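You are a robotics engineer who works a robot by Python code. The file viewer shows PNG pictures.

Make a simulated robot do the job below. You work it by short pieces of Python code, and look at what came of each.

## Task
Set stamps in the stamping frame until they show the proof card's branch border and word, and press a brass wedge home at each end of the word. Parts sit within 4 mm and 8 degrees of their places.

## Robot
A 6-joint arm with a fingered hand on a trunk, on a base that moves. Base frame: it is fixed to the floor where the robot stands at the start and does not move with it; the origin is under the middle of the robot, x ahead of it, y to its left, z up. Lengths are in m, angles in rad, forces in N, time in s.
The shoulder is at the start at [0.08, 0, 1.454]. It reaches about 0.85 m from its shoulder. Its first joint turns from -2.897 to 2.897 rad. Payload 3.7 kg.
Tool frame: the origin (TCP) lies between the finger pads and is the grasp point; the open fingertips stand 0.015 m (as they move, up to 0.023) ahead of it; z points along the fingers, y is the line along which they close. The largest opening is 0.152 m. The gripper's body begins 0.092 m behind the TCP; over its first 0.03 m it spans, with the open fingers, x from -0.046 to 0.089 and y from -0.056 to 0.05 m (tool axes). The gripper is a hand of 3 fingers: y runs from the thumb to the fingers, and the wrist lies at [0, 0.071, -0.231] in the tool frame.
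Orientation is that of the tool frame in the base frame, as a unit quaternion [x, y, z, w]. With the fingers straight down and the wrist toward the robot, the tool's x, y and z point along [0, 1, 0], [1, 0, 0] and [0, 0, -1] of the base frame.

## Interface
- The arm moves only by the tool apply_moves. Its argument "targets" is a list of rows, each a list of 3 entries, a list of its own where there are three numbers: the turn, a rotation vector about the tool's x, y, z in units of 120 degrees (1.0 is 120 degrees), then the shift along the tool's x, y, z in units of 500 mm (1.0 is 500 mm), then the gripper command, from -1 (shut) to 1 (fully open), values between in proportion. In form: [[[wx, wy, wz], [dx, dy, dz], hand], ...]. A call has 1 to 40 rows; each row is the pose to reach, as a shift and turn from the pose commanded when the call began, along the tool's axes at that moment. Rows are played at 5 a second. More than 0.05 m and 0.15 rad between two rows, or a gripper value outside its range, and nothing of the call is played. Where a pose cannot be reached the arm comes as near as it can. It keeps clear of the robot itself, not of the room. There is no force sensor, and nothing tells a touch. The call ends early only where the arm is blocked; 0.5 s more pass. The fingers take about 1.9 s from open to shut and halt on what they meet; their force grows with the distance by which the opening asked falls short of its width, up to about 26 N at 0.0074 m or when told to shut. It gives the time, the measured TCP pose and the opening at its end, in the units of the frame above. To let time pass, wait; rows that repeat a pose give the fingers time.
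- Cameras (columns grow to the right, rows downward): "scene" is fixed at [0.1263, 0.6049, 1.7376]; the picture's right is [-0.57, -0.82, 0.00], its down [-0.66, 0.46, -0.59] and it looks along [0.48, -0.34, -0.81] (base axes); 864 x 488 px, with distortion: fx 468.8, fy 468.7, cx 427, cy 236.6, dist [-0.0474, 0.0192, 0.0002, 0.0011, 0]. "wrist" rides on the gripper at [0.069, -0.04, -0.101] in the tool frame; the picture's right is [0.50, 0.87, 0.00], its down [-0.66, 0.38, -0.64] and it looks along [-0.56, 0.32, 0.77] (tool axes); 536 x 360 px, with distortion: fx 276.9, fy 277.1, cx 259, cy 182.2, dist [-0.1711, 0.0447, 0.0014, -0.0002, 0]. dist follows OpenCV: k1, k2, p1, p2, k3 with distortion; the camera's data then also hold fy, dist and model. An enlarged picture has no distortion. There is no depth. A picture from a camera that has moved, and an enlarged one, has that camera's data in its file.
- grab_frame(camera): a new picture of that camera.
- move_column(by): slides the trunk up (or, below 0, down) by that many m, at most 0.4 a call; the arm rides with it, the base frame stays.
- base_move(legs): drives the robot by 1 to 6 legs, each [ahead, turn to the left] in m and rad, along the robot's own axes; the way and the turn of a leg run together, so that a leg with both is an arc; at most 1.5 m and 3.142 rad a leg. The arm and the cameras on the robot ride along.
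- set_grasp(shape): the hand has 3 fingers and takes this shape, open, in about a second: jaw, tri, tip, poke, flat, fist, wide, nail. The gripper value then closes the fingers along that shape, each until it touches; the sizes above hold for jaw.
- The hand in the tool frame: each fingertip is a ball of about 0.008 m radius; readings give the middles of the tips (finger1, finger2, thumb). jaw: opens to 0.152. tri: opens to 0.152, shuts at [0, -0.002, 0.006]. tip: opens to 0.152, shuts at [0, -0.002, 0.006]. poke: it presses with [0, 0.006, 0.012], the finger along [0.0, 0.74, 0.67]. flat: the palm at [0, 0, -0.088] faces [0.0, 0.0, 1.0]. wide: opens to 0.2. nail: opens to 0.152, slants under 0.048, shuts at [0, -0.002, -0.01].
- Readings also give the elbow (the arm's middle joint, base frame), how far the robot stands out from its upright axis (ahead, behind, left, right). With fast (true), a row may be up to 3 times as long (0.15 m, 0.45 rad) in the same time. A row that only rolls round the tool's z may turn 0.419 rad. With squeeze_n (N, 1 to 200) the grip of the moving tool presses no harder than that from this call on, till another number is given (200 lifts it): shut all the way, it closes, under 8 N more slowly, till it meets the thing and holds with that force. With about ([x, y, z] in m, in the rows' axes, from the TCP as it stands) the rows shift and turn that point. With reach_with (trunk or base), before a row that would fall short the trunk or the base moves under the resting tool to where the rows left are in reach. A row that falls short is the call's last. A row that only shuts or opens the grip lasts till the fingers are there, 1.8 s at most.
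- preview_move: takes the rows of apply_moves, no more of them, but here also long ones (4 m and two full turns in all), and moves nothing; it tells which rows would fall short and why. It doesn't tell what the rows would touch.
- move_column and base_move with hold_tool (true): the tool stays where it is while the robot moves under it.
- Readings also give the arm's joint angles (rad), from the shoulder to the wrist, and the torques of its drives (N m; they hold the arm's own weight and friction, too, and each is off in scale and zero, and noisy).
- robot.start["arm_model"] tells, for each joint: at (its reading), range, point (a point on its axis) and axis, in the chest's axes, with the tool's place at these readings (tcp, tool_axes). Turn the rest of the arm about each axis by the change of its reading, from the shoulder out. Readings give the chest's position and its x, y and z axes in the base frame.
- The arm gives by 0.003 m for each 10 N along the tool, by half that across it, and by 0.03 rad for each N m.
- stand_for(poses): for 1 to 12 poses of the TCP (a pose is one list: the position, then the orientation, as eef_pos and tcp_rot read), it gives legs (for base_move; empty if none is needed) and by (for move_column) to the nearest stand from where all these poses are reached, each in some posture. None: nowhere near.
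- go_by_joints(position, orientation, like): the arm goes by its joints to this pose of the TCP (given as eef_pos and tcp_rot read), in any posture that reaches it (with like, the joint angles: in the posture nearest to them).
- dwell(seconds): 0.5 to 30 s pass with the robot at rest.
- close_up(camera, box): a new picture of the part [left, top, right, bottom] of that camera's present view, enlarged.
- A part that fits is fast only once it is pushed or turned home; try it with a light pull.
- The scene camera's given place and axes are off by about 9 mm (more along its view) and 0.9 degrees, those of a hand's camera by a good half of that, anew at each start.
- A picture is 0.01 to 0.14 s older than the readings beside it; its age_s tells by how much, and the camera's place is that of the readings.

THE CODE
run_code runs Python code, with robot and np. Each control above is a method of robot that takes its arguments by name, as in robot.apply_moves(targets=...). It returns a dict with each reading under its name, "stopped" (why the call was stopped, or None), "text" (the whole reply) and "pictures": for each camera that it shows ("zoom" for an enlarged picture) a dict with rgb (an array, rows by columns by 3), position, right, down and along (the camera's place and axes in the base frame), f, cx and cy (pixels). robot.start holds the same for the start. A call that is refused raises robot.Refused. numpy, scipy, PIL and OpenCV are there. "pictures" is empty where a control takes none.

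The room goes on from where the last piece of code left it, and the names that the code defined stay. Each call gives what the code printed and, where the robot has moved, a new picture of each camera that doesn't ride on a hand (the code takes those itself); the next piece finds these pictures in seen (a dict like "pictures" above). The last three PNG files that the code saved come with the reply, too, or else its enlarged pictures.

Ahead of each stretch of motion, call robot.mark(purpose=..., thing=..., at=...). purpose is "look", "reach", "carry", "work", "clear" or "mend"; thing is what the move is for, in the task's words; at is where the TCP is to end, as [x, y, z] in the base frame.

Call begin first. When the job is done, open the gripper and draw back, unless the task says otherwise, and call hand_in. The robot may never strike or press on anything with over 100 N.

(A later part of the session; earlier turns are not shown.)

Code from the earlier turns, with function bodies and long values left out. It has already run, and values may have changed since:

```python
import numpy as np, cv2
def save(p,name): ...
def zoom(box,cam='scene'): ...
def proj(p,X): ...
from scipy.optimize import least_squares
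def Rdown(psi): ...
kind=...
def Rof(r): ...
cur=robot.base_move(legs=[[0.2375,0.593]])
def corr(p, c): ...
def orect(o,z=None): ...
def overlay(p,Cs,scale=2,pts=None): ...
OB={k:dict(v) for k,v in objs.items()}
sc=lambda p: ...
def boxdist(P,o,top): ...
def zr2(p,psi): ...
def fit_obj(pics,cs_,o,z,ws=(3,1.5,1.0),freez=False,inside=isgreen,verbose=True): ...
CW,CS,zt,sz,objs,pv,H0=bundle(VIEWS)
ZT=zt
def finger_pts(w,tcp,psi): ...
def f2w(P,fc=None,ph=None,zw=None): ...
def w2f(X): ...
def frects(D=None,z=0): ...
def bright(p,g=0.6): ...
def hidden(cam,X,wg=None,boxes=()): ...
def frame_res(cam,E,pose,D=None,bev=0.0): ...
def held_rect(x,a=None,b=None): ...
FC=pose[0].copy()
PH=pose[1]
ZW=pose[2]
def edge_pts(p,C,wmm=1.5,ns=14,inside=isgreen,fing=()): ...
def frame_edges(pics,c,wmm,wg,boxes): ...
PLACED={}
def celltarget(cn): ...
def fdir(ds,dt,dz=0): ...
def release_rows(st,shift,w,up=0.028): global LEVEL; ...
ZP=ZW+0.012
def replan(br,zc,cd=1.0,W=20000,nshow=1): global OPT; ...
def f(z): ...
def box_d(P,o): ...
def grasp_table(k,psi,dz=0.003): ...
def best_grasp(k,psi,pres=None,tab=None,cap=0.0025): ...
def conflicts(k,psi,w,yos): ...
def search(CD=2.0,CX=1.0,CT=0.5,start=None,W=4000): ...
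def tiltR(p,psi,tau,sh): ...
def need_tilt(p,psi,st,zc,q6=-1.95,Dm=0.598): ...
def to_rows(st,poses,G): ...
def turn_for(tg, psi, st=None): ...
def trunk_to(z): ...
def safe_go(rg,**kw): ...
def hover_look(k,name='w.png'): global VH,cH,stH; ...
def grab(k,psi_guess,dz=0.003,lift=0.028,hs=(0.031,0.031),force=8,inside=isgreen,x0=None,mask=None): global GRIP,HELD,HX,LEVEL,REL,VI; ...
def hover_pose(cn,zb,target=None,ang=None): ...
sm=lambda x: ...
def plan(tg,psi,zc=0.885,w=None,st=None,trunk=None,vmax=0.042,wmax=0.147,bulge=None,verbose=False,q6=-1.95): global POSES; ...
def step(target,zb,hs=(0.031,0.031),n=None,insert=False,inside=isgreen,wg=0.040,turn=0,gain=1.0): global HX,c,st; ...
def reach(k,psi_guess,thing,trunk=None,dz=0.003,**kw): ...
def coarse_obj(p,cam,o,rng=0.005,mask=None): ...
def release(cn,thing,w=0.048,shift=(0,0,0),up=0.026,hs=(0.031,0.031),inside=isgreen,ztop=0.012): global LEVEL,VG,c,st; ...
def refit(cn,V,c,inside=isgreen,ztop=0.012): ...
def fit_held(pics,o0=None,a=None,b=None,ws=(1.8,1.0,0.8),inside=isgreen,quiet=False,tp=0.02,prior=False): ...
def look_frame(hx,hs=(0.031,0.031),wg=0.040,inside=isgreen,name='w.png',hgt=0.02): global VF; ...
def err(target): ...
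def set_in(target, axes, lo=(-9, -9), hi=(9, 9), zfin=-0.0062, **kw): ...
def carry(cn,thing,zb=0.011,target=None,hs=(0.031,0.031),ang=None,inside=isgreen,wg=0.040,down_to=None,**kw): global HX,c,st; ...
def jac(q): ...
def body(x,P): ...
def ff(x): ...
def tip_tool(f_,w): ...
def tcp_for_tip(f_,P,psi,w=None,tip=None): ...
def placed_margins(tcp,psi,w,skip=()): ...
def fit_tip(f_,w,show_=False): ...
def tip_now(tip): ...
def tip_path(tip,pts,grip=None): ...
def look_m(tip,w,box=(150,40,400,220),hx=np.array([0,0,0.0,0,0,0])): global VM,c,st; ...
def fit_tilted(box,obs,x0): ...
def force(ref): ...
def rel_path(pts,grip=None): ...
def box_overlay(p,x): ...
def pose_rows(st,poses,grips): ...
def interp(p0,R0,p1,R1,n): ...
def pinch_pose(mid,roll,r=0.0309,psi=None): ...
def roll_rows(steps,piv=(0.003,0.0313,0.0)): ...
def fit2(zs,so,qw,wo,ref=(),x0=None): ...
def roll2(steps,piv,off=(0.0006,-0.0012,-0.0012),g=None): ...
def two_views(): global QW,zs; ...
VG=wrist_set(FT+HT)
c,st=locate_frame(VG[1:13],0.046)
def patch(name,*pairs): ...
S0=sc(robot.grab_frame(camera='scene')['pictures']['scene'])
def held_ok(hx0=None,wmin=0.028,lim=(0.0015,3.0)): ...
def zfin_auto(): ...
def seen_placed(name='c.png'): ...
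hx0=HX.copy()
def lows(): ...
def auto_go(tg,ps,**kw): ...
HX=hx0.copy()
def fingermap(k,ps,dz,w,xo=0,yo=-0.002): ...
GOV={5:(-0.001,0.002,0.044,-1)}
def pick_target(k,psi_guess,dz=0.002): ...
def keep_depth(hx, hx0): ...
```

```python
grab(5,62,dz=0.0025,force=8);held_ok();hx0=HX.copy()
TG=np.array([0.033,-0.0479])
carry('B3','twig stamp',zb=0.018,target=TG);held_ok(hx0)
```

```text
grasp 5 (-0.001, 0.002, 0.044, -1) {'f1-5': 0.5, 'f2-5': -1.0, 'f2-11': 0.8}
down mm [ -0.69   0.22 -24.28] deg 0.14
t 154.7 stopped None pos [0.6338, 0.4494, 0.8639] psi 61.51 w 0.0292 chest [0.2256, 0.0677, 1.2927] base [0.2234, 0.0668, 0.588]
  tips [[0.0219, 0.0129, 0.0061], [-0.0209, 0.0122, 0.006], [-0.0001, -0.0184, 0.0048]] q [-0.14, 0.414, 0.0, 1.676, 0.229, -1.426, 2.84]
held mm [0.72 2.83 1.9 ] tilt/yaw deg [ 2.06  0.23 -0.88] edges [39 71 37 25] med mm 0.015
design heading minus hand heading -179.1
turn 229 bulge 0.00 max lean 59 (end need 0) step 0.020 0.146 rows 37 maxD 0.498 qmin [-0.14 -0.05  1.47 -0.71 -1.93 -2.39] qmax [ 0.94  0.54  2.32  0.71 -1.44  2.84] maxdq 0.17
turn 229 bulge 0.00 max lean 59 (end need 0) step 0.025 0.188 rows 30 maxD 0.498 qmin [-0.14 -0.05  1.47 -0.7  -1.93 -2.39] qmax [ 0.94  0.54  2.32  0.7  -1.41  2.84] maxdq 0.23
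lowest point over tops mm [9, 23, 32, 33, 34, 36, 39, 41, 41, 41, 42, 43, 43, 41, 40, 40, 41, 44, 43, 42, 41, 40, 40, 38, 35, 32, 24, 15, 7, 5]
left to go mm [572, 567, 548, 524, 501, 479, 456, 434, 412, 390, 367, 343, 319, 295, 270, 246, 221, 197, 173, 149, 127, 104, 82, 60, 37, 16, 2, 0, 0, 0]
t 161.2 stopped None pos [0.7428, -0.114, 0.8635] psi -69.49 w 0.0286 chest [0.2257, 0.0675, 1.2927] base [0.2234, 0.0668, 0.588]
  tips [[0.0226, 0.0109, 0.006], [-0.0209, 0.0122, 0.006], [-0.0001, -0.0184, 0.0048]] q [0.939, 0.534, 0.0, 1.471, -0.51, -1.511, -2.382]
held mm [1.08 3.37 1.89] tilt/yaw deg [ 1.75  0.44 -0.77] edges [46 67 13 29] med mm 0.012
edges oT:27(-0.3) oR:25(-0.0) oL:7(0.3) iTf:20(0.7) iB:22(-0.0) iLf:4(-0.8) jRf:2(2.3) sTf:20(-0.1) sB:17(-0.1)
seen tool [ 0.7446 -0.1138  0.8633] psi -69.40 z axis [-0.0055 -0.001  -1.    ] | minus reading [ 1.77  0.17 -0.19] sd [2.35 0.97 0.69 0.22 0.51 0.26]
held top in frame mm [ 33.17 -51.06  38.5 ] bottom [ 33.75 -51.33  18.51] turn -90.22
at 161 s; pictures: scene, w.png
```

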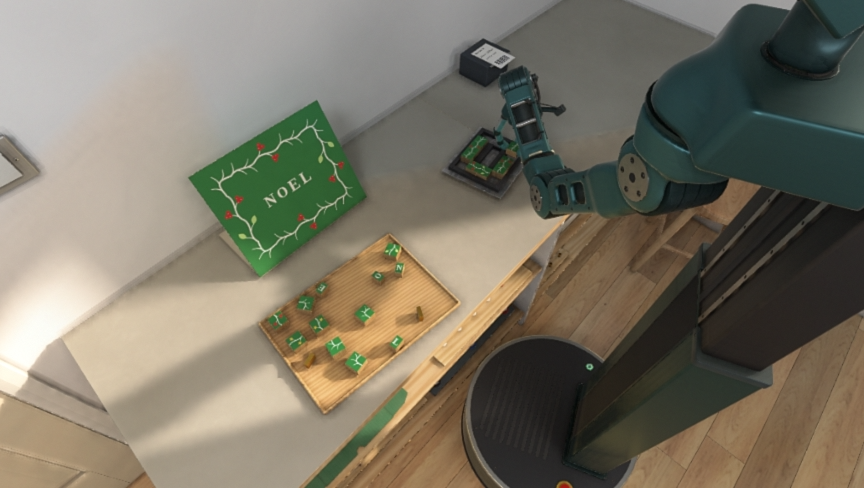

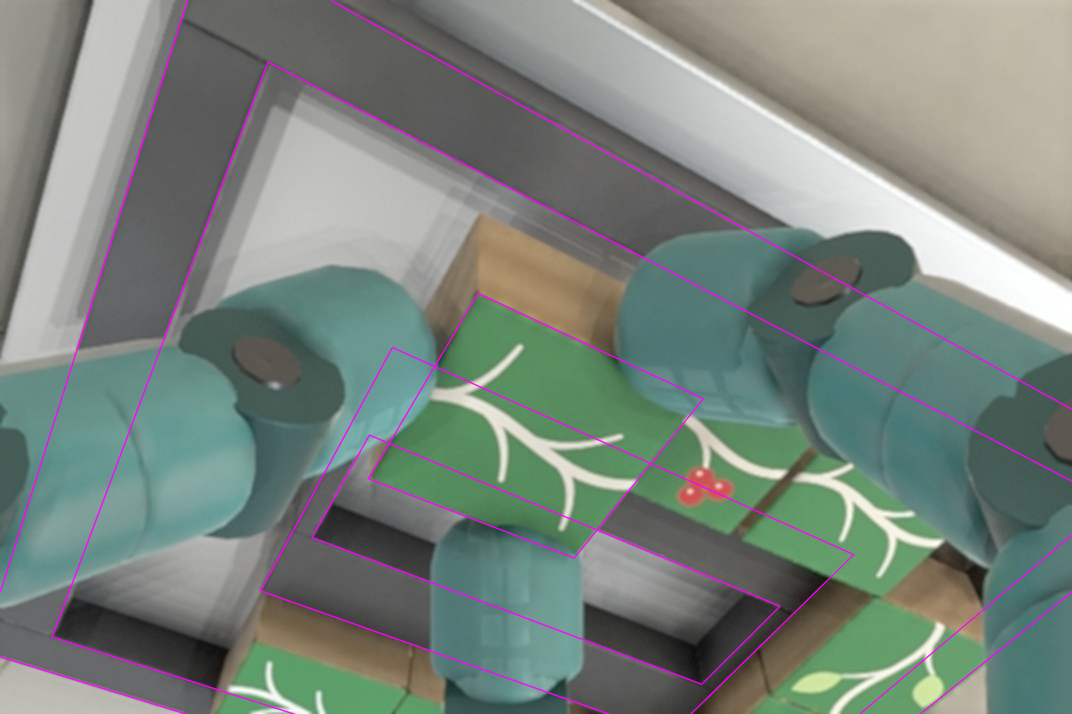

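```python
def held_body(st,hx,hs=(0.031,0.031),zs=(0,0.0215)):
    R=Rof(st);t=np.array(st['eef_pos']);Rh=R@cv2.Rodrigues(hx[3:6])[0];C=held_rect(hx,*hs)@R.T+t
    return [C+Rh[:,2]*z for z in zs]
def scene_check(hs=(0.031,0.031),name='b.png',r=20,extra=True):
    B=held_body(st,HX,hs);uu,vv=proj(S0,B[0].mean(0)[None]-[0,0,0.012])[0];q=sc(bright(zoom([uu-r,vv-r*0.62,uu+r,vv+r*0.62]),0.65))
    im=overlay(q,[],1);pts=[proj(q,b) for b in B]+[proj(q,orect(o,o['z'])) for o in PLACED.values()]+[proj(q,f2w(r_)) for r_ in frects().values()]
    for i,p_ in enumerate(pts):
        for a in p_: cv2.drawMarker(im,(int(round(a[0])),int(round(a[1]))),(255,0,255) if i<2 else (0,255,255),cv2.MARKER_CROSS,9,1)
    save(im,name);return q
q=scene_check()
```

```text
at 161 s; pictures: b.png
```

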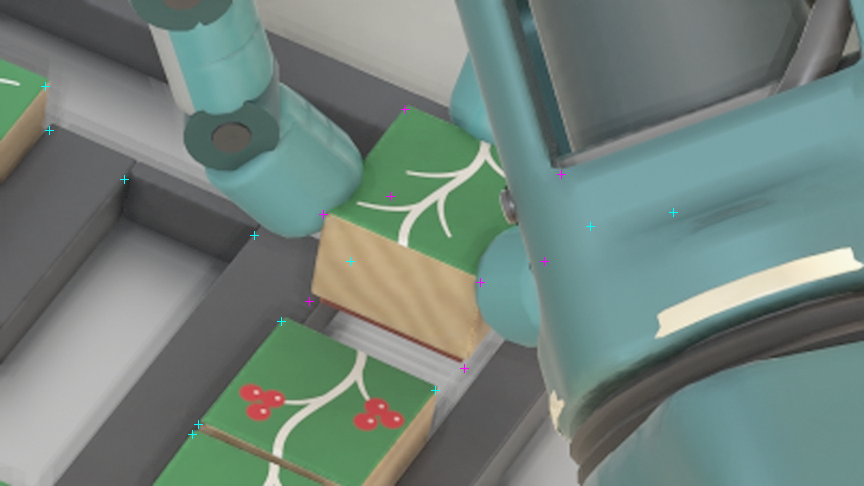

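```python
B=held_body(st,HX,zs=(0,0.018,0.020,0.022,0.024));uu,vv=proj(S0,B[2][[0,1,2,3]].mean(0)[None])[0]
q=sc(bright(zoom([uu-9,vv-5,uu+9,vv+7]),0.65));im=overlay(q,[],1)
for i,b in enumerate(B):
    for a in proj(q,b): cv2.drawMarker(im,(int(round(a[0])),int(round(a[1]))),(255,0,255),cv2.MARKER_CROSS,7,1)
    print(np.round(proj(q,b)).tolist())
save(im,'b.png');print(w2f(q['position']))
```

```text
[[410.0, 62.0], [566.0, 128.0], [485.0, 235.0], [328.0, 168.0]]
[[397.0, 135.0], [552.0, 201.0], [472.0, 307.0], [316.0, 240.0]]
[[396.0, 143.0], [550.0, 209.0], [470.0, 315.0], [315.0, 248.0]]
[[395.0, 151.0], [549.0, 216.0], [469.0, 323.0], [314.0, 256.0]]
[[393.0, 159.0], [547.0, 224.0], [467.0, 331.0], [313.0, 264.0]]
[-0.8558 -0.3549  0.9072]
at 161 s; pictures: b.png
```

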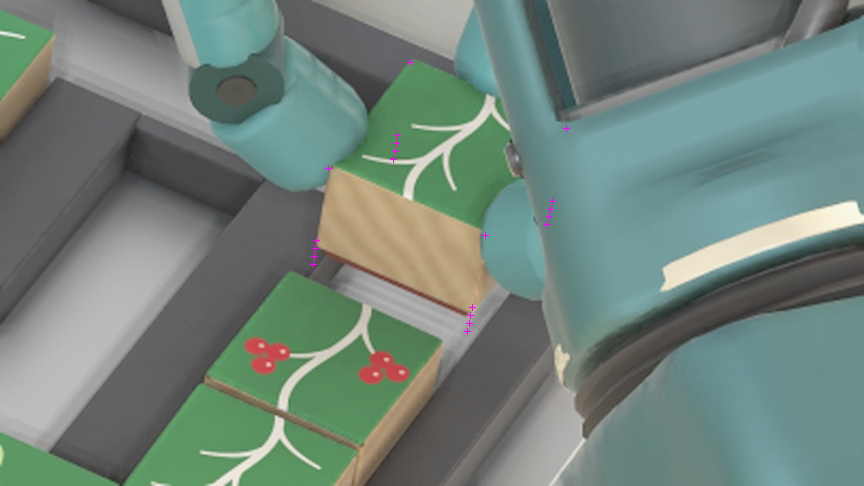

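```python
ims=[]
for cen in [(-0.07,-0.005,0.005),(0.0,0.038,0.005)]:
    uu,vv=proj(S0,np.array([f2w(cen)]))[0];q=sc(bright(zoom([uu-20,vv-12,uu+20,vv+12]),0.6));im=overlay(q,[],1)
    for r_ in frects().values():
        C=f2w(r_)
        for i in range(4):
            for a in proj(q,np.linspace(C[i],C[(i+1)%4],17)): cv2.circle(im,(int(round(a[0])),int(round(a[1]))),1,(0,255,255),-1)
    for o in PLACED.values():
        for z,col in ((ZP,(255,0,255)),(ZW,(255,255,0))):
            for a in proj(q,orect(o,z)): cv2.drawMarker(im,(int(round(a[0])),int(round(a[1]))),col,cv2.MARKER_CROSS,7,1)
    ims.append(im)
save(cv2.resize(ims[0],None,fx=1.5,fy=1.5,interpolation=cv2.INTER_CUBIC),'a.png');save(cv2.resize(ims[1],None,fx=1.5,fy=1.5,interpolation=cv2.INTER_CUBIC),'b.png')
```

```text
at 161 s; pictures: a.png, b.png
```

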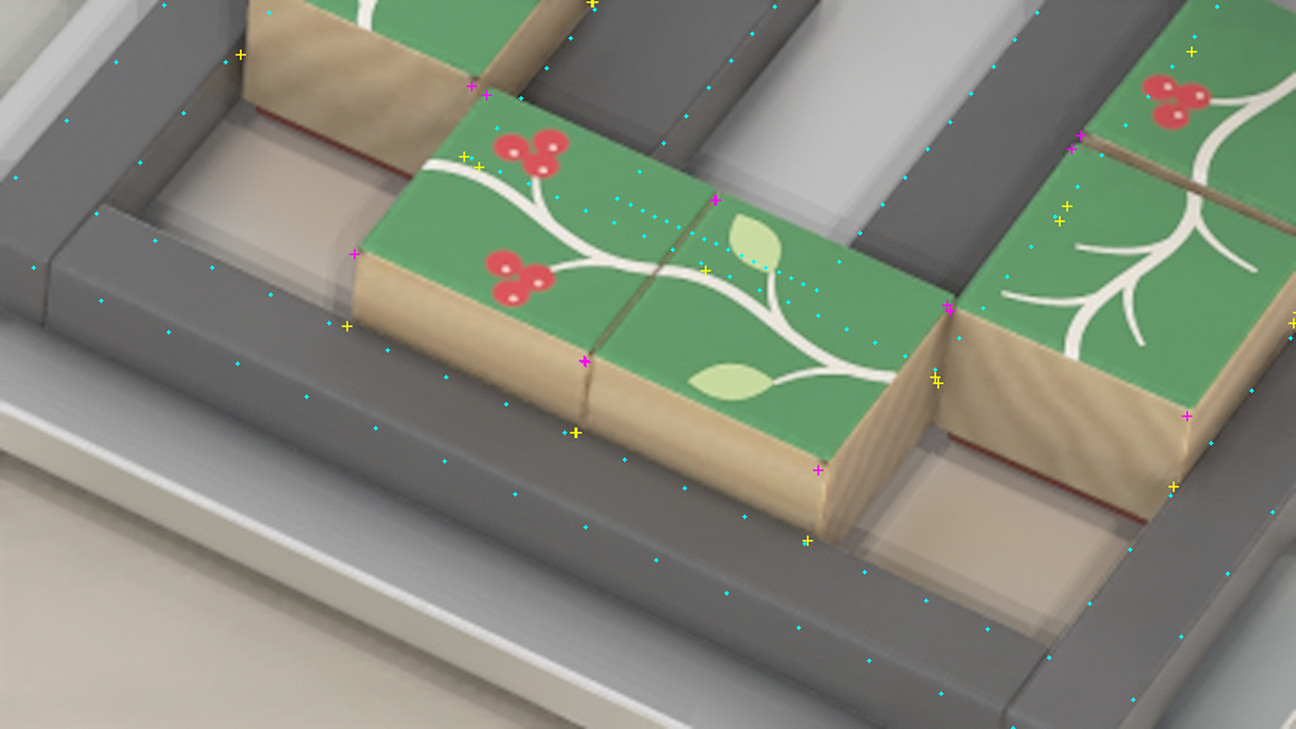

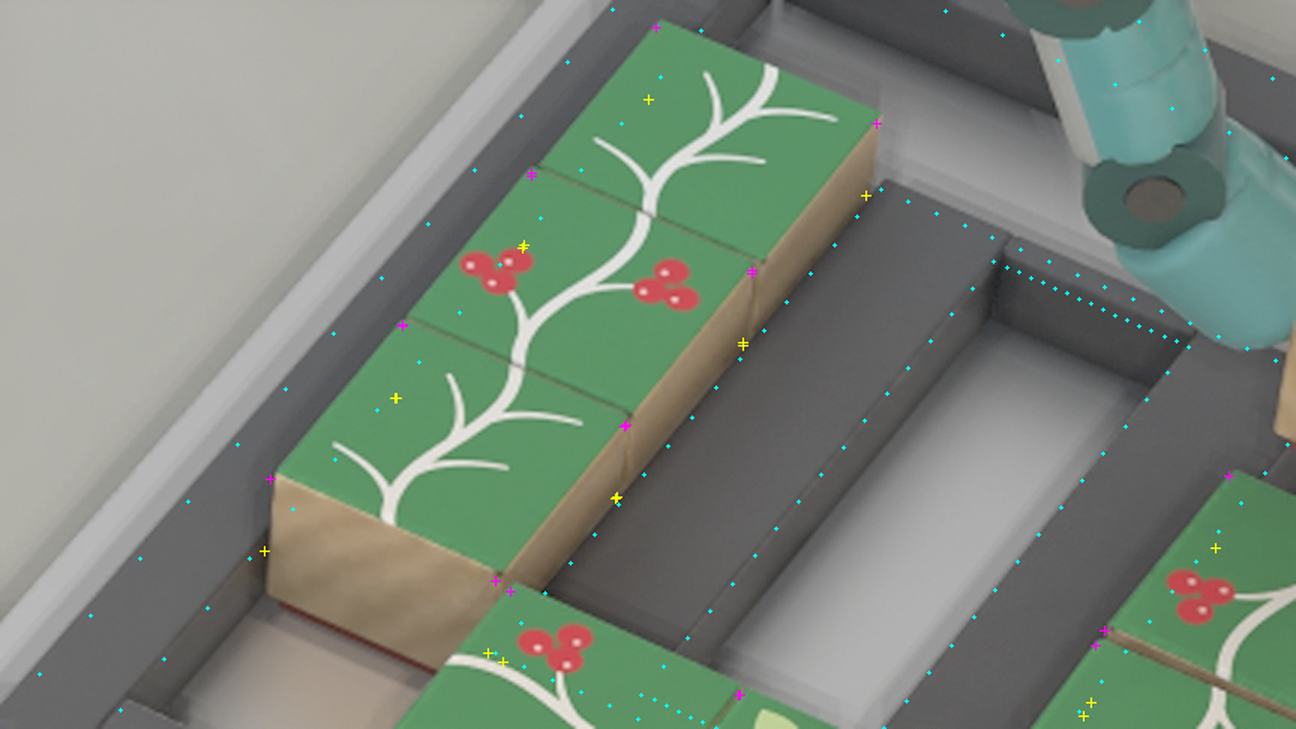

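```python
def box_hidden(cam,X,wg,boxes):
    d=cam['position']-X;d=d/d[2]
    for o,z0,z1 in boxes:
        for z in np.linspace(max(z0,X[2])+0.0008,z1,6):
            Q=X+d*(z-X[2]);a=np.radians(o['ang']);e=Q[:2]-[o['x'],o['y']]
            if abs(e@[np.cos(a),np.sin(a)])<o['a']/2+0.0012 and abs(e@[-np.sin(a),np.cos(a)])<o['b']/2+0.0012: return True
    return False
def scene_set(cens=((-0.06,0.04),(-0.06,-0.04),(0,0.045),(0,0),(0,-0.045),(0.06,0.04),(0.06,-0.04))):
    out=[]
    for s_,t_ in cens:
        uu,vv=proj(S0,np.array([f2w([s_,t_,0.004])]))[0];out.append(zoom([uu-27,vv-16,uu+27,vv+16]))
    return out
def scene_cal(pics,c0=None):
    global hidden
    hid=hidden;hidden=box_hidden;cc=np.array(CS if c0 is None else c0,float)
    try:
        for w in (2.5,1.2,0.8):
            E=frame_edges(pics,cc,w,0,[(o,ZW-0.012,o['z']) for o in PLACED.values()]);key=(E[:,0]*4+E[:,1]).astype(int);wt=np.sqrt(np.minimum(1,15/np.maximum(np.bincount(key),1)))[key]
            fn=lambda x:wt*frame_res(corr(pics[0],np.r_[x,CS[2:]]),E,(FC,PH,ZW))*1.3/0.0002
            r=least_squares(fn,cc[:2],loss='cauchy',x_scale=1e-4);cc=np.r_[r.x,CS[2:]]
    finally: hidden=hid
    res=frame_res(corr(pics[0],cc),E,(FC,PH,ZW))*1.3e3
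    print('scene edges',' '.join('%s%s%s:%d(%.2f)'%('oijs'[k//4],'TRBL'[k%4],'f' if E[key==k,2][0] else '',(key==k).sum(),np.median(res[key==k])) for k in np.unique(key)),'shift mm',np.round((cc-CS)[:2]*1.3e3,2));return cc
SP=scene_set();CS2=scene_cal(SP)
for n in PLACED:
    o=dict(PLACED[n]);o1=fit_obj(SP,[CS2]*len(SP),o,ZW+0.0105,ws=(2,1),verbose=False)
    try:
        o2=fit_obj(SP+VF[1:],[CS2]*len(SP)+[c]*len(VF),dict(o1,z=ZW+0.011),ZW+0.011,ws=(2,1,0.7),freez=True)
        print(n,'scene only',np.round(w2f([o1['x'],o1['y'],o1['z']])*1e3,2),'stereo',np.round(w2f([o2['x'],o2['y'],o2['z']])*1e3,2))
    except Exception as e: print(n,e)
```

```text
scene edges oT:99(-0.27) oR:31(-0.05) oLf:44(-0.15) iTf:20(-0.20) iRf:28(0.08) iB:41(-0.56) iL:43(0.29) jT:27(-0.50) jR:45(-0.07) sTf:18(-0.04) sRf:27(0.09) sB:72(-0.43) shift mm [-1.31 -0.28]
fit 0.8098 -0.0136 z 0.8346 ang 22.35 edges [59  1 68 65] med mm 0.061
T1 scene only [-31.49  48.13  10.5 ] stereo [-32.59  47.58  11.73]
fit 0.7192 -0.0468 z 0.8361 ang -67.40 edges [54 38 34 93] med mm 0.034
B1 scene only [-32.55 -47.98  10.5 ] stereo [-35.06 -48.92  13.22]
fit 0.7326 -0.0785 z 0.8347 ang -69.21 edges [39 48 76 89] med mm 0.074
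B2 scene only [  0.48 -47.74  10.5 ] stereo [ -0.73 -48.16  11.79]
fit 0.7369 -0.0074 z 0.8363 ang 22.06 edges [ 4 58 70 42] med mm 0.027
L1 scene only [-62.63 -16.87  10.5 ] stereo [-65.21 -17.93  13.42]
fit 0.8222 -0.0442 z 0.8347 ang 22.41 edges [44  2 72  0] med mm 0.059
T2 scene only [ 1.65 48.33 10.5 ] stereo [ 0.45 47.78 11.77]
fit 0.8329 -0.0721 z 0.8347 ang 22.32 edges [47 59 77  1] med mm 0.062
T3 scene only [31.57 48.06 10.5 ] stereo [30.29 47.51 11.79]
fit 0.7675 0.0033 z 0.8347 ang 22.01 edges [61 86  1 51] med mm 0.043
L2 scene only [-62.74  14.94  10.5 ] stereo [-63.86  14.41  11.76]
at 161 s; pictures: 1220_zoom.png, 1221_zoom.png, 1222_zoom.png
```

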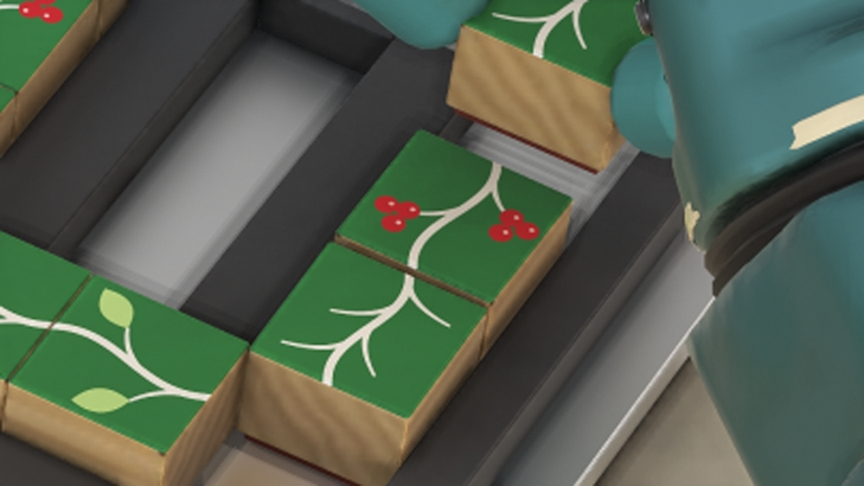

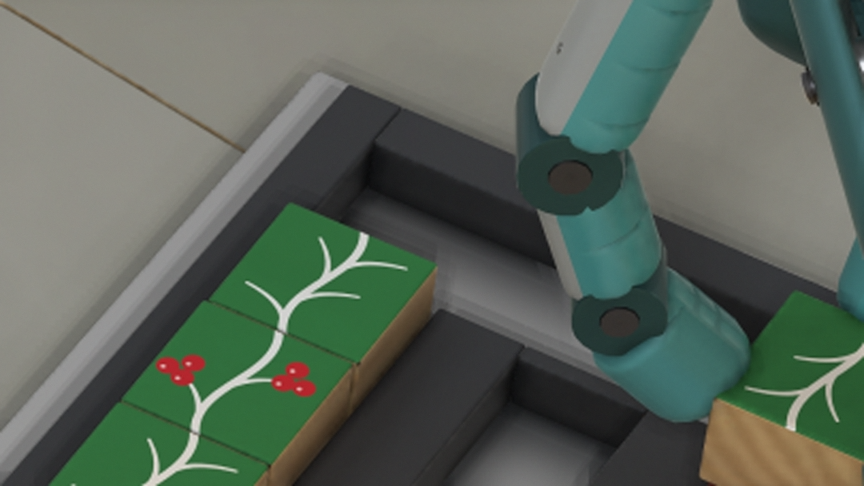

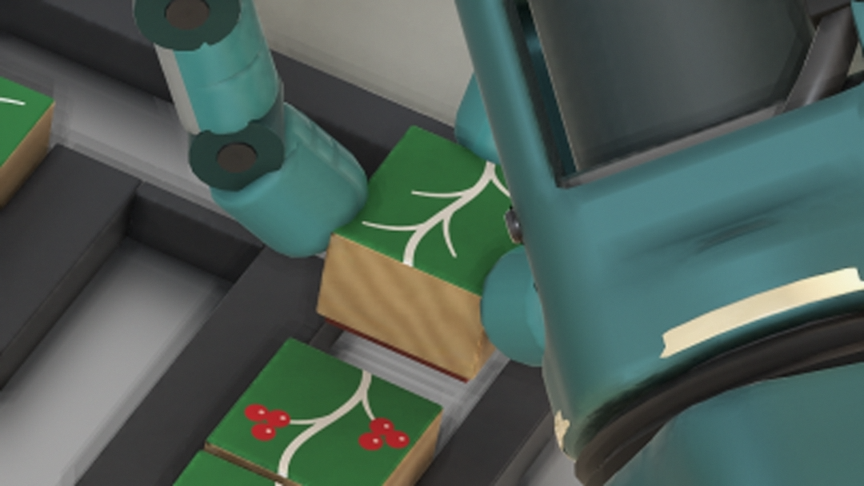

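```python
TG=np.array([0.0328,-0.0479])
ok=set_in(TG,(1,),lo=(-1.3,-9),hi=(2,9),zfin=zfin_auto());print(ok)
```

```text
held top in frame mm [ 33.17 -51.06  38.5 ] bottom [ 33.75 -51.33  18.51] turn -90.22
fine move mm [  2.84   2.03 -16.01] deg 0.22
t 162.3 stopped None pos [0.7468, -0.1117, 0.8483] psi -69.49 w 0.0286 chest [0.2254, 0.0675, 1.2927] base [0.2234, 0.0668, 0.588]
  tips [[0.0223, 0.0128, 0.006], [-0.0209, 0.0122, 0.006], [0.0004, -0.0181, 0.0053]] q [0.932, 0.525, 0.0, 1.422, -0.517, -1.464, -2.349]
held mm [1.11 3.34 1.73] tilt/yaw deg [ 1.27  0.14 -0.9 ] edges [46 68  9 29] med mm 0.010
edges oT:22(-0.2) oR:22(-0.1) oL:6(0.3) iTf:17(0.8) iRf:1(-1.2) iB:8(0.3) iLf:3(-1.3) sTf:16(-0.4) sR:2(2.7) sB:18(-0.4)
seen tool [ 0.7455 -0.1112  0.8503] psi -70.03 z axis [-0.0121 -0.013  -0.9998] | minus reading [-1.33  0.47  2.04] sd [1.88 1.16 0.75 0.23 0.39 0.25]
held top in frame mm [ 31.06 -49.19  25.55] bottom [ 31.65 -49.57   5.56] turn -90.73
force about [ 1.  0. -1.]
>> error [-1.15 -1.67] z 5.6 turn -0.7
held top in frame mm [ 31.06 -49.19  25.55] bottom [ 31.65 -49.57   5.56] turn -90.73
fine move mm [ 1.68 -0.48 -4.36] deg 0.73
t 163.0 stopped None pos [0.7467, -0.1129, 0.8452] psi -68.44 w 0.0287 chest [0.2252, 0.0674, 1.2927] base [0.2233, 0.0668, 0.588]
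  tips [[0.0223, 0.0128, 0.006], [-0.0209, 0.0122, 0.006], [0.0004, -0.0181, 0.0053]] q [0.934, 0.525, 0.0, 1.407, -0.51, -1.445, -2.36]
held mm [1.38 3.39 1.62] tilt/yaw deg [ 2.    0.52 -0.13] edges [48 66  6 30] med mm 0.014
edges oT:23(-0.2) oR:22(-0.0) oL:6(0.3) iTf:16(1.0) iB:3(-0.1) iLf:3(-1.0) jRf:1(3.2) sTf:13(-0.1) sR:2(-0.2) sB:15(-0.0)
seen tool [ 0.7477 -0.1121  0.8434] psi -68.44 z axis [-0.009  -0.0035 -1.    ] | minus reading [ 1.03  0.76 -1.78] sd [1.48 1.07 0.77 0.22 0.29 0.22]
held top in frame mm [ 32.63 -47.67  18.59] bottom [ 33.33 -48.05  -1.39] turn -89.90
force about [ 2. -1.  1.]
>> error [ 0.53 -0.15] z -1.4 turn 0.1
held top in frame mm [ 32.63 -47.67  18.59] bottom [ 33.33 -48.05  -1.39] turn -89.90
fine move mm [-0.06  0.27 -4.81] deg -0.10
t 163.9 stopped None pos [0.7474, -0.1116, 0.8405] psi -68.44 w 0.0289 chest [0.2229, 0.0661, 1.2938] base [0.2233, 0.0667, 0.588]
  tips [[0.0223, 0.0128, 0.006], [-0.0208, 0.0125, 0.0067], [0.0004, -0.0181, 0.0053]] q [0.932, 0.525, 0.0, 1.389, -0.511, -1.431, -2.351]
held mm [2.   3.36 1.46] tilt/yaw deg [1.71 0.63 0.08] edges [49 65 36 31] med mm 0.013
edges oT:22(-0.2) oR:21(-0.0) oL:6(0.3) iTf:15(0.9) iB:10(0.3) iLf:3(-1.1) sTf:13(-0.3) sR:3(1.9) sB:13(-0.5)
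seen tool [ 0.7467 -0.1122  0.8413] psi -68.92 z axis [-0.0141 -0.0121 -0.9998] | minus reading [-0.7  -0.65  0.81] sd [1.97 1.06 0.8  0.21 0.39 0.26]
held top in frame mm [ 32.23 -49.03  16.29] bottom [ 32.95 -49.61  -3.69] turn -90.57
force about [ 3.  2. -1.]
>> in [ 0.15 -1.71] z -3.7 turn -0.6
False
at 164 s; pictures: scene, w.png
```

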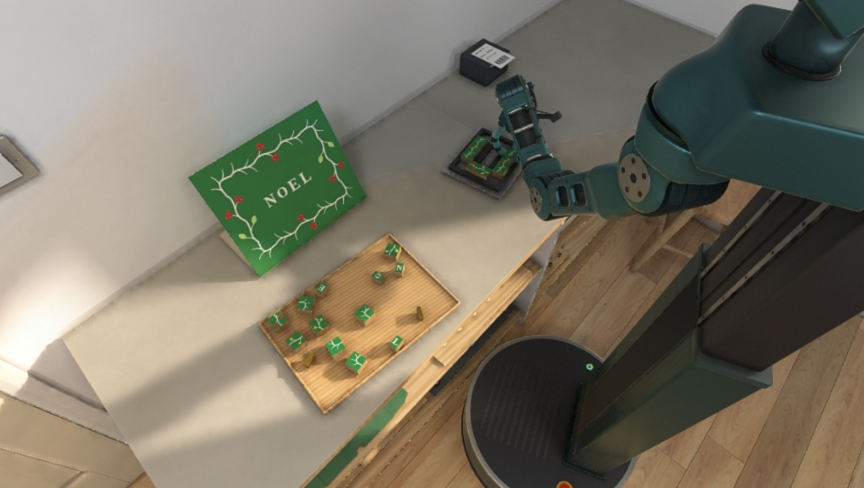

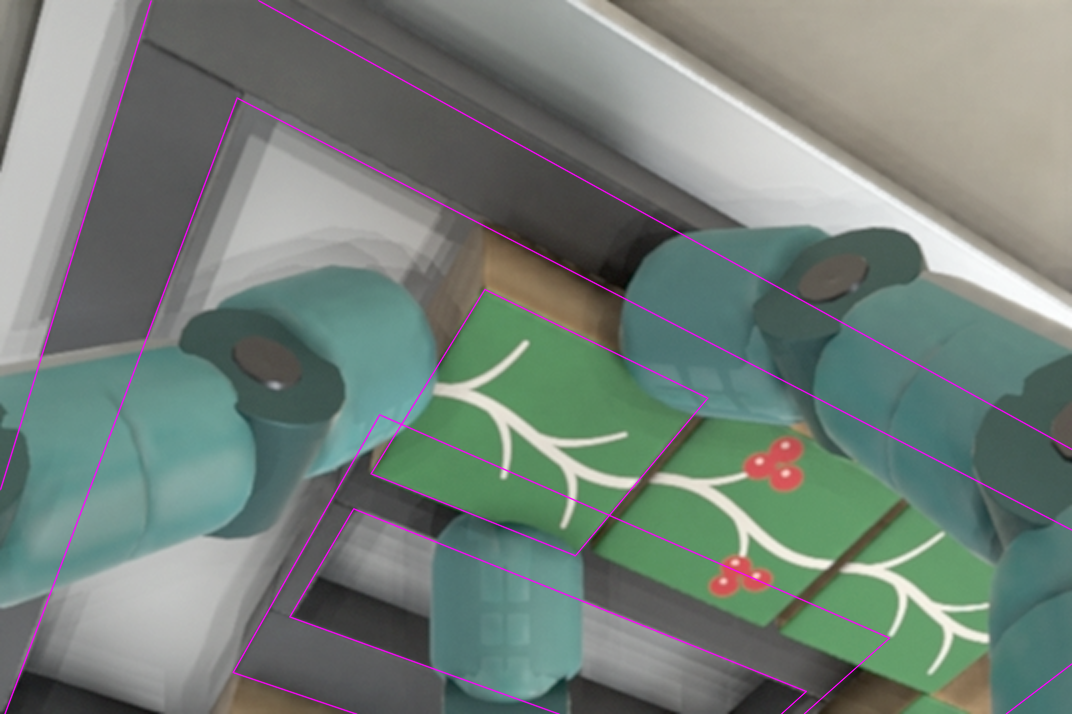

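```python
CS_OLD=CS.copy();CS=CS2.copy();S0=sc(robot.grab_frame(camera='scene')['pictures']['scene'])
q=scene_check()
```

```text
at 164 s; pictures: b.png
```

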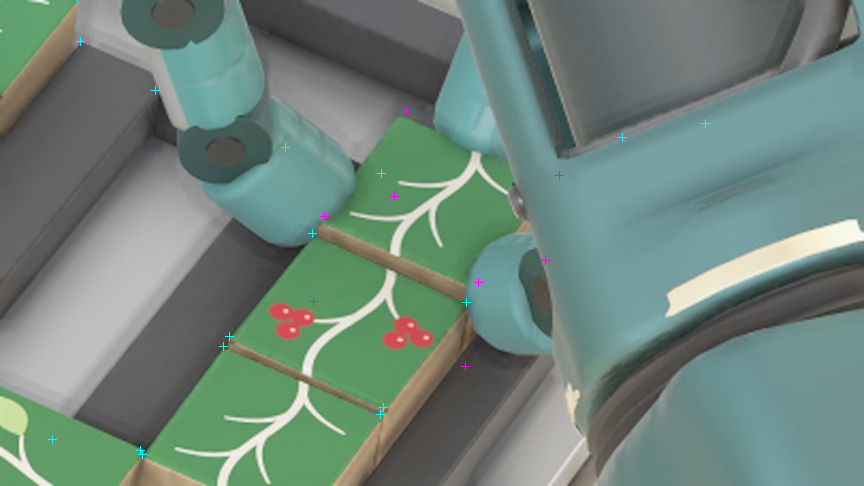

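```python
release('B3','twig stamp',w=0.046);refit('B2',VG,c);refit('B1',VG,c)
```

```text
held top in frame mm [ 32.23 -49.03  16.29] bottom [ 32.95 -49.61  -3.69] turn -90.57
t 165.9 stopped None pos [0.7471, -0.1116, 0.8658] psi -68.55 w 0.0453 chest [0.2242, 0.0665, 1.2933] base [0.2234, 0.0668, 0.588]
  tips [[0.0274, 0.0161, 0.0064], [-0.0274, 0.0161, 0.0064], [0.0, -0.0313, 0.0067]] q [0.934, 0.541, 0.0, 1.463, -0.504, -1.504, -2.391]
edges oT:27(-0.2) oR:32(-0.0) oL:7(-0.0) iTf:24(0.8) iB:7(7.3) iLf:4(-1.4) jRf:7(-0.4) sTf:20(-0.1) sB:34(-0.1)
seen tool [ 0.7481 -0.11    0.864 ] psi -68.53 z axis [-0.0022 -0.0056 -1.    ] | minus reading [ 1.03  1.59 -1.79] sd [1.88 1.36 1.06 0.33 0.4  0.33]
fit 0.7444 -0.1075 z 0.8348 ang -69.94 edges [69 71 57 78] med mm 0.027
B3 placed at mm [ 30.72 -47.88] turn -1.5 free fit [ 30.66 -47.83  11.9 ]
fit 0.7333 -0.0762 z 0.8333 ang -69.30 edges [53  0 29 48] med mm 0.034
B2 placed at mm [ -1.76 -47.71] turn -0.6 free fit [ -2.59 -46.7   10.38]
fit 0.7208 -0.0450 z 0.8330 ang -67.64 edges [27  0 28 38] med mm 0.028
B1 placed at mm [-34.68 -47.94] turn 0.9 free fit [-36.2  -46.73  10.05]
at 166 s; pictures: scene, rel.png
```

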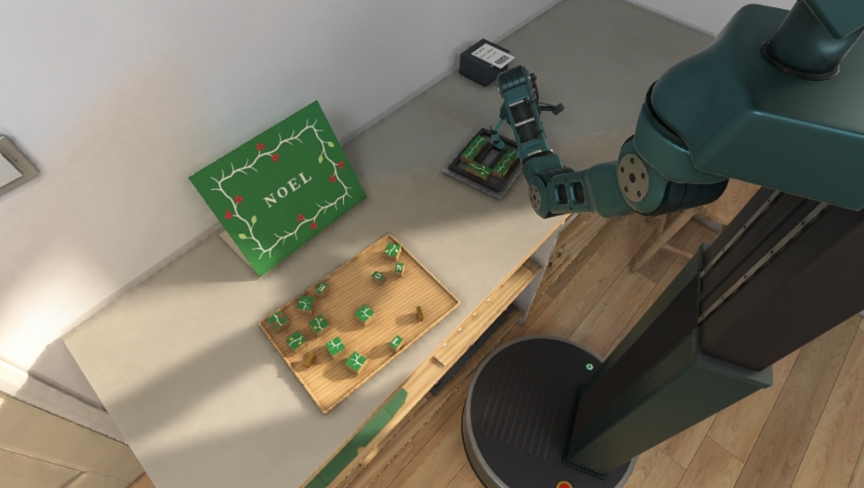

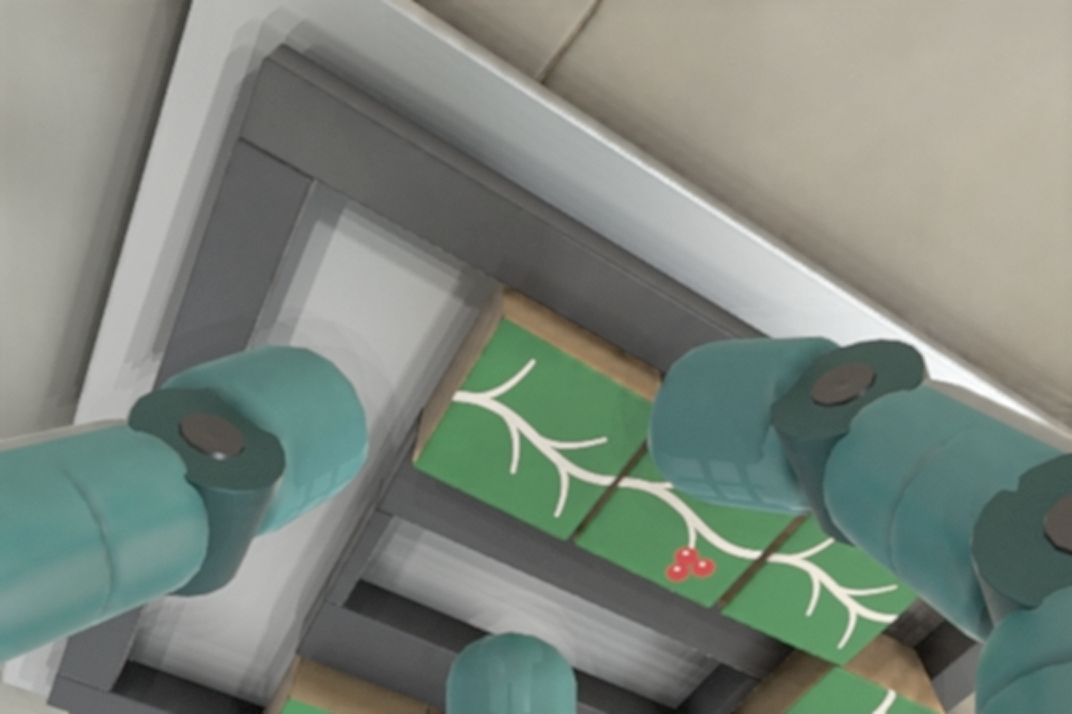

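```python
def scene_fit(names=None,pics=None,quiet=False):
    pics=pics or scene_set()
    for n in names or list(PLACED):
        o=dict(PLACED[n],z=ZW+0.0118)
        try:
            q=fit_obj(pics,[CS]*len(pics),o,o['z'],ws=(2,1,0.7),verbose=False)
            ne=np.bincount(np.concatenate([edge_pts(sc(p),orect(q,q['z']),0.5)[:,0].astype(int) for p in pics]),minlength=4)
        except Exception as e: print(n,'not seen');continue
        good=(ne[0]+ne[2]>8) and (ne[1]+ne[3]>8)
        if good: PLACED[n]=q
        print(n,np.round(w2f([q['x'],q['y'],q['z']])[:2]*1e3,2),'turn %.1f'%((q['ang']-PH+45)%90-45),ne,'' if good else '(kept old)')
    return pics
SP=scene_fit()
am=robot.start['arm_model'];print(am if not isinstance(am,dict) else {k:v for k,v in am.items()})
for nm,k,ps in [('N',7,-45.4),('O',6,-70.6),('O',6,109.4),('O',6,19.4),('E',2,24.5),('E',2,114.5),('L',19,198.5),('L',19,-71.5),('w',20,118.3),('w',20,28.3),('w',20,-61.7),('w',21,70.2),('w',21,160.2),('w',21,-19.8),('w',21,-109.8)]:
    p=[OB[k]['x'],OB[k]['y'],0.834];print(nm,k,ps,zr2(p,ps),'lean needed at 1.47',np.degrees(need_tilt(np.array(p),ps,cur,1.47)))
for s_ in (-0.039,-0.02,0,0.02,0.039):
    print(s_,[(pl,zr2(f2w([s_,0,0])[:2],PH+pl)) for pl in (0,-90,90,180)])
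save(robot.grab_frame(camera='scene')['pictures']['scene']['rgb'],'c.png')
```

```text
T1 [-32.67  47.55] turn 0.8 [51  1 42 39] 
B1 [-33.75 -48.43] turn 0.9 [50 37 34 55] 
B2 [ -0.76 -48.19] turn -0.8 [39 47 52 61] 
L1 [-63.78 -17.34] turn 0.5 [ 4 56 43 42] 
T2 not seen
T3 [30.26 47.49] turn 0.6 [31 30 49  0] 
L2 [-63.91  14.38] turn 0.4 [48 64  4 38] 
B3 [ 31.75 -48.41] turn -1.2 [39 21 30 53] 
{'at': [-1.21405, 0.65014, 0.0, 1.18106, 0.72292, -1.9977, 1.46835], 'range': [[-2.86234, 2.86234], [-1.15192, 2.16421], [0.0, 0.0], [0.03491, 2.56563], [-2.86234, 2.86234], [-2.00713, 0.95993], [-3.00197, 3.00197]], 'point': [[0.08, -0.0002, 0.0983], [0.08, -0.0002, 0.0001], [0.1017, 0.0578, -0.0814], [0.1619, 0.2195, -0.2504], [0.1933, 0.3038, -0.2627], [0.2533, 0.4649, -0.2169], [0.2084, 0.4649, -0.2705]], 'axis': [[0.0, 0.0002, -1.0], [0.9371, -0.3492, -0.0001], [0.0, 0.0, 0.0], [0.9371, -0.3492, -0.0001], [0.3374, 0.9054, 0.2576], [0.7621, -0.1021, -0.6393], [-0.6427, 0.0001, -0.7661]], 'slides': [False, False, False, False, False, False, False], 'tcp': [0.1827, 0.465, -0.4474], 'tool_axes': [[-0.0001, 1.0, 0.0002], [1.0, 0.0001, 0.0002], [0.0002, 0.0002, -1.0]]}
N 7 -45.4 ((np.float64(1.31), np.float64(1.48)), -1) lean needed at 1.47 0.0
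O 6 -70.6 ((np.float64(1.39), np.float64(1.44)), -1) lean needed at 1.47 6.000000000000001
O 6 109.4 ((np.float64(1.25), np.float64(1.48)), 1) lean needed at 1.47 0.0
O 6 19.4 ((np.float64(1.16), np.float64(1.48)), -1) lean needed at 1.47 0.0
E 2 24.5 ((np.float64(1.1), np.float64(1.41)), -1) lean needed at 1.47 nan
E 2 114.5 ((np.float64(1.11), np.float64(1.34)), 1) lean needed at 1.47 nan
L 19 198.5 (None, 0) lean needed at 1.47 0.0
L 19 -71.5 ((np.float64(1.47), np.float64(1.48)), -1) lean needed at 1.47 0.0
w 20 118.3 ((np.float64(1.1), np.float64(1.36)), 1) lean needed at 1.47 nan
w 20 28.3 ((np.float64(1.1), np.float64(1.4)), -1) lean needed at 1.47 nan
w 20 -61.7 (None, 0) lean needed at 1.47 nan
w 21 70.2 ((np.float64(1.22), np.float64(1.48)), 1) lean needed at 1.47 0.0
w 21 160.2 ((np.float64(1.45), np.float64(1.48)), 1) lean needed at 1.47 0.0
w 21 -19.8 ((np.float64(1.31), np.float64(1.48)), -1) lean needed at 1.47 0.0
w 21 -109.8 (None, 0) lean needed at 1.47 9.0
-0.039 [(0, ((np.float64(1.12), np.float64(1.47)), 1)), (-90, ((np.float64(1.15), np.float64(1.45)), -1)), (90, (None, 0)), (180, (None, 0))]
-0.02 [(0, ((np.float64(1.11), np.float64(1.45)), 1)), (-90, ((np.float64(1.13), np.float64(1.44)), -1)), (90, (None, 0)), (180, (None, 0))]
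0 [(0, ((np.float64(1.1), np.float64(1.43)), 1)), (-90, ((np.float64(1.11), np.float64(1.42)), -1)), (90, (None, 0)), (180, (None, 0))]
0.02 [(0, ((np.float64(1.1), np.float64(1.42)), 1)), (-90, ((np.float64(1.1), np.float64(1.41)), -1)), (90, (None, 0)), (180, (None, 0))]
0.039 [(0, ((np.float64(1.1), np.float64(1.39)), 1)), (-90, ((np.float64(1.1), np.float64(1.39)), -1)), (90, (None, 0)), (180, (None, 0))]
at 166 s; pictures: c.png
```

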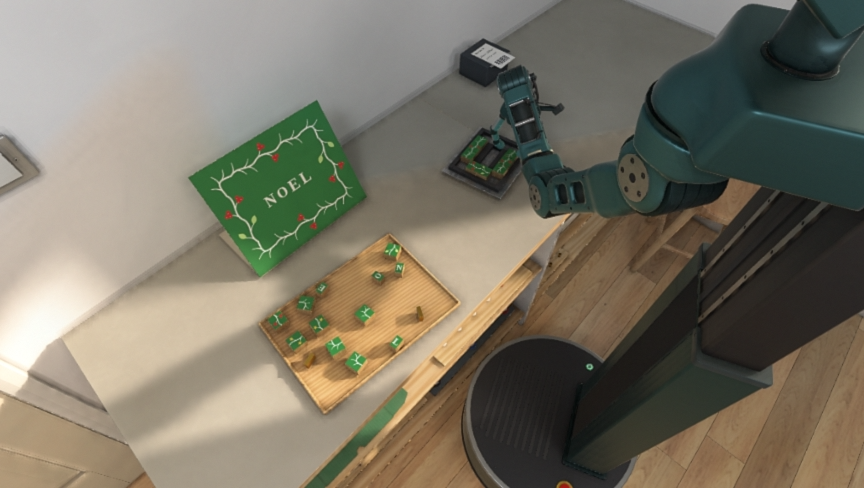

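```python
tiles=[]
for k in (7,6,2,19):
    o=OB[k];uu,vv=proj(S0,np.array([[o['x'],o['y'],ZT]]))[0];acc=[]
    for rep in range(4):
        p=zoom([uu-22,vv-13,uu+22,vv+13]);cam=corr(p,CS_OLD)
        oo=fit_obj([p],[CS_OLD],o,ZT,ws=(2.5,1.2,0.8),verbose=False) if rep==0 else oo
        a=np.radians(oo['ang']+90*round((kind[k][1]-oo['ang'])/90));up=np.array([np.cos(a),np.sin(a),0]);rt=np.array([np.sin(a),-np.cos(a),0])
        gx,gy=np.meshgrid(np.linspace(-0.011,0.011,265),np.linspace(0.016,-0.016,385));X=np.array([oo['x'],oo['y'],ZT])+gx[...,None]*rt+gy[...,None]*up
        uv=proj(cam,X.reshape(-1,3)).reshape(385,265,2).astype(np.float32);acc.append(cv2.remap(p['rgb'],uv[...,0],uv[...,1],cv2.INTER_CUBIC).astype(float))
    im=np.mean(acc,0).astype(np.uint8);m=(im[...,2]>150)&(abs(gx)<0.0072)&(abs(gy)<0.0115)
    print(kind[k],'glyph up range mm',np.round([gy[m].min()*1e3,gy[m].max()*1e3],2),'across',np.round([gx[m].min()*1e3,gx[m].max()*1e3],2));tiles.append(im)
save(np.hstack(tiles),'a.png');save(zoom([190,95,372,282]),'b.png')
```

```text
('N', np.float64(-45.313701642538035)) glyph up range mm [-5.75  6.42] across [-6.33  6.25]
('O', np.float64(18.852864033495564)) glyph up range mm [-5.5   5.67] across [-5.33  5.83]
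('E', np.float64(114.56839426850085)) glyph up range mm [-6.5   6.33] across [-5.92  5.58]
('L', np.float64(-71.43192770359299)) glyph up range mm [-6.33  6.75] across [-6.42  5.5 ]
at 166 s; pictures: a.png, b.png
```

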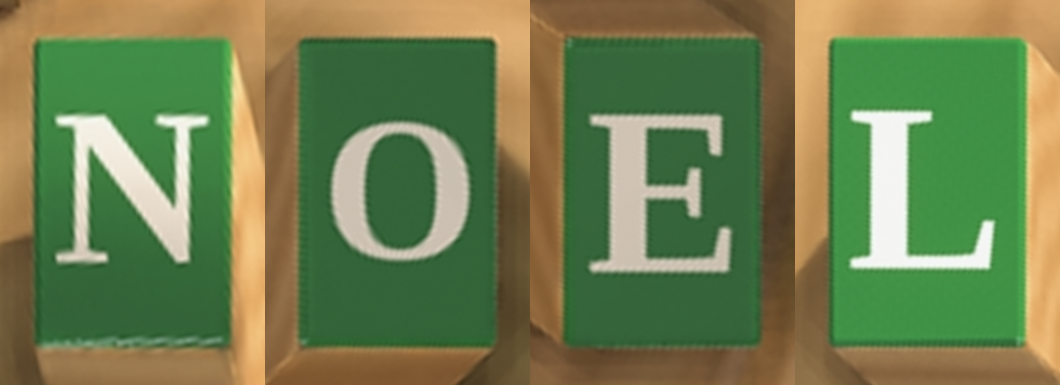

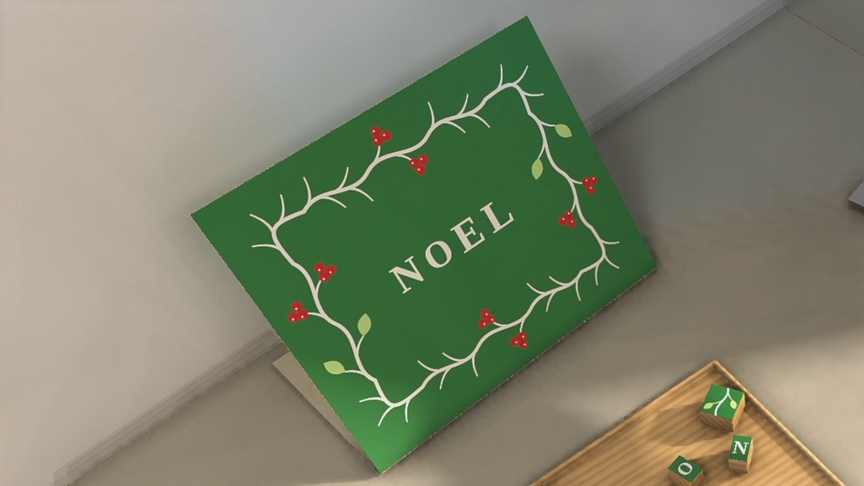

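```python
for k,ps,w,yo in [(7,-45.4,0.028,0.003),(7,-45.4,0.030,0.002),(6,-70.6,0.039,0.006),(6,109.4,0.039,0.006),(2,24.5,0.039,0.006),(19,198.5,0.039,0.006),(18,111.6,0.046,0),(11,104,0.047,-0.001),(4,8.7,0.047,-0.001),(1,-52.7,0.047,-0.001),(3,136.3,0.045,0.001),(13,90,0.047,-0.001)]:
    for dz in (0.002,0.0035): print(k,ps,w,yo,dz,fingermap(k,ps,dz,w,0,yo))
```

```text
7 -45.4 0.028 0.003 0.002 {'f1-7': 0.2, 'f2-7': 0.2, 'th-1': 2.0, 'th-7': 3.4}
7 -45.4 0.028 0.003 0.0035 {'f1-7': 0.3, 'f2-7': 0.2, 'th-1': 2.0, 'th-7': 3.5}
7 -45.4 0.03 0.002 0.002 {'f1-7': 1.1, 'f2-6': 3.1, 'f2-7': 1.0, 'th-1': 2.0, 'th-7': 3.4}
7 -45.4 0.03 0.002 0.0035 {'f1-7': 1.1, 'f2-7': 1.1, 'th-1': 2.0, 'th-7': 3.5}
6 -70.6 0.039 0.006 0.002 {'f1-6': 0.3, 'f2-6': 0.3}
6 -70.6 0.039 0.006 0.0035 {'f1-6': 0.4, 'f2-6': 0.4}
6 109.4 0.039 0.006 0.002 {'f1-6': 0.3, 'f2-6': 0.3}
6 109.4 0.039 0.006 0.0035 {'f1-6': 0.4, 'f2-6': 0.4}
2 24.5 0.039 0.006 0.002 {'f1-2': 0.3, 'f2-2': 0.3, 'f2-3': -4.4}
2 24.5 0.039 0.006 0.0035 {'f1-2': 0.4, 'f2-2': 0.4, 'f2-3': -4.3}
19 198.5 0.039 0.006 0.002 {'f1-19': 0.3, 'f2-19': 0.4}
19 198.5 0.039 0.006 0.0035 {'f1-19': 0.4, 'f2-19': 0.4}
18 111.6 0.046 0 0.002 {'f1-13': -3.2, 'f1-18': 0.6, 'f2-18': 0.6}
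18 111.6 0.046 0 0.0035 {'f1-13': -2.9, 'f1-18': 0.7, 'f2-18': 0.7}
11 104 0.047 -0.001 0.002 {'f1-11': 1.1, 'f2-11': 1.1}
11 104 0.047 -0.001 0.0035 {'f1-11': 1.2, 'f2-11': 1.2}
4 8.7 0.047 -0.001 0.002 {'f1-4': 1.1, 'f2-4': 1.2}
4 8.7 0.047 -0.001 0.0035 {'f1-4': 1.2, 'f2-4': 1.2}
1 -52.7 0.047 -0.001 0.002 {'f1-1': 1.1, 'f1-7': -1.4, 'f2-1': 1.1}
1 -52.7 0.047 -0.001 0.0035 {'f1-1': 1.2, 'f1-7': -0.6, 'f2-1': 1.2}
3 136.3 0.045 0.001 0.002 {'f1-3': 0.2, 'f2-2': -1.0, 'f2-3': 0.2}
3 136.3 0.045 0.001 0.0035 {'f1-3': 0.2, 'f2-2': -0.6, 'f2-3': 0.2}
13 90 0.047 -0.001 0.002 {'f1-13': 1.1, 'f2-13': 1.2, 'f2-18': -6.7, 'th-20': 1.5}
13 90 0.047 -0.001 0.0035 {'f1-13': 1.2, 'f2-13': 1.2, 'f2-18': -5.7, 'th-20': 1.9}
at 166 s; pictures: none, as the robot has not moved
```

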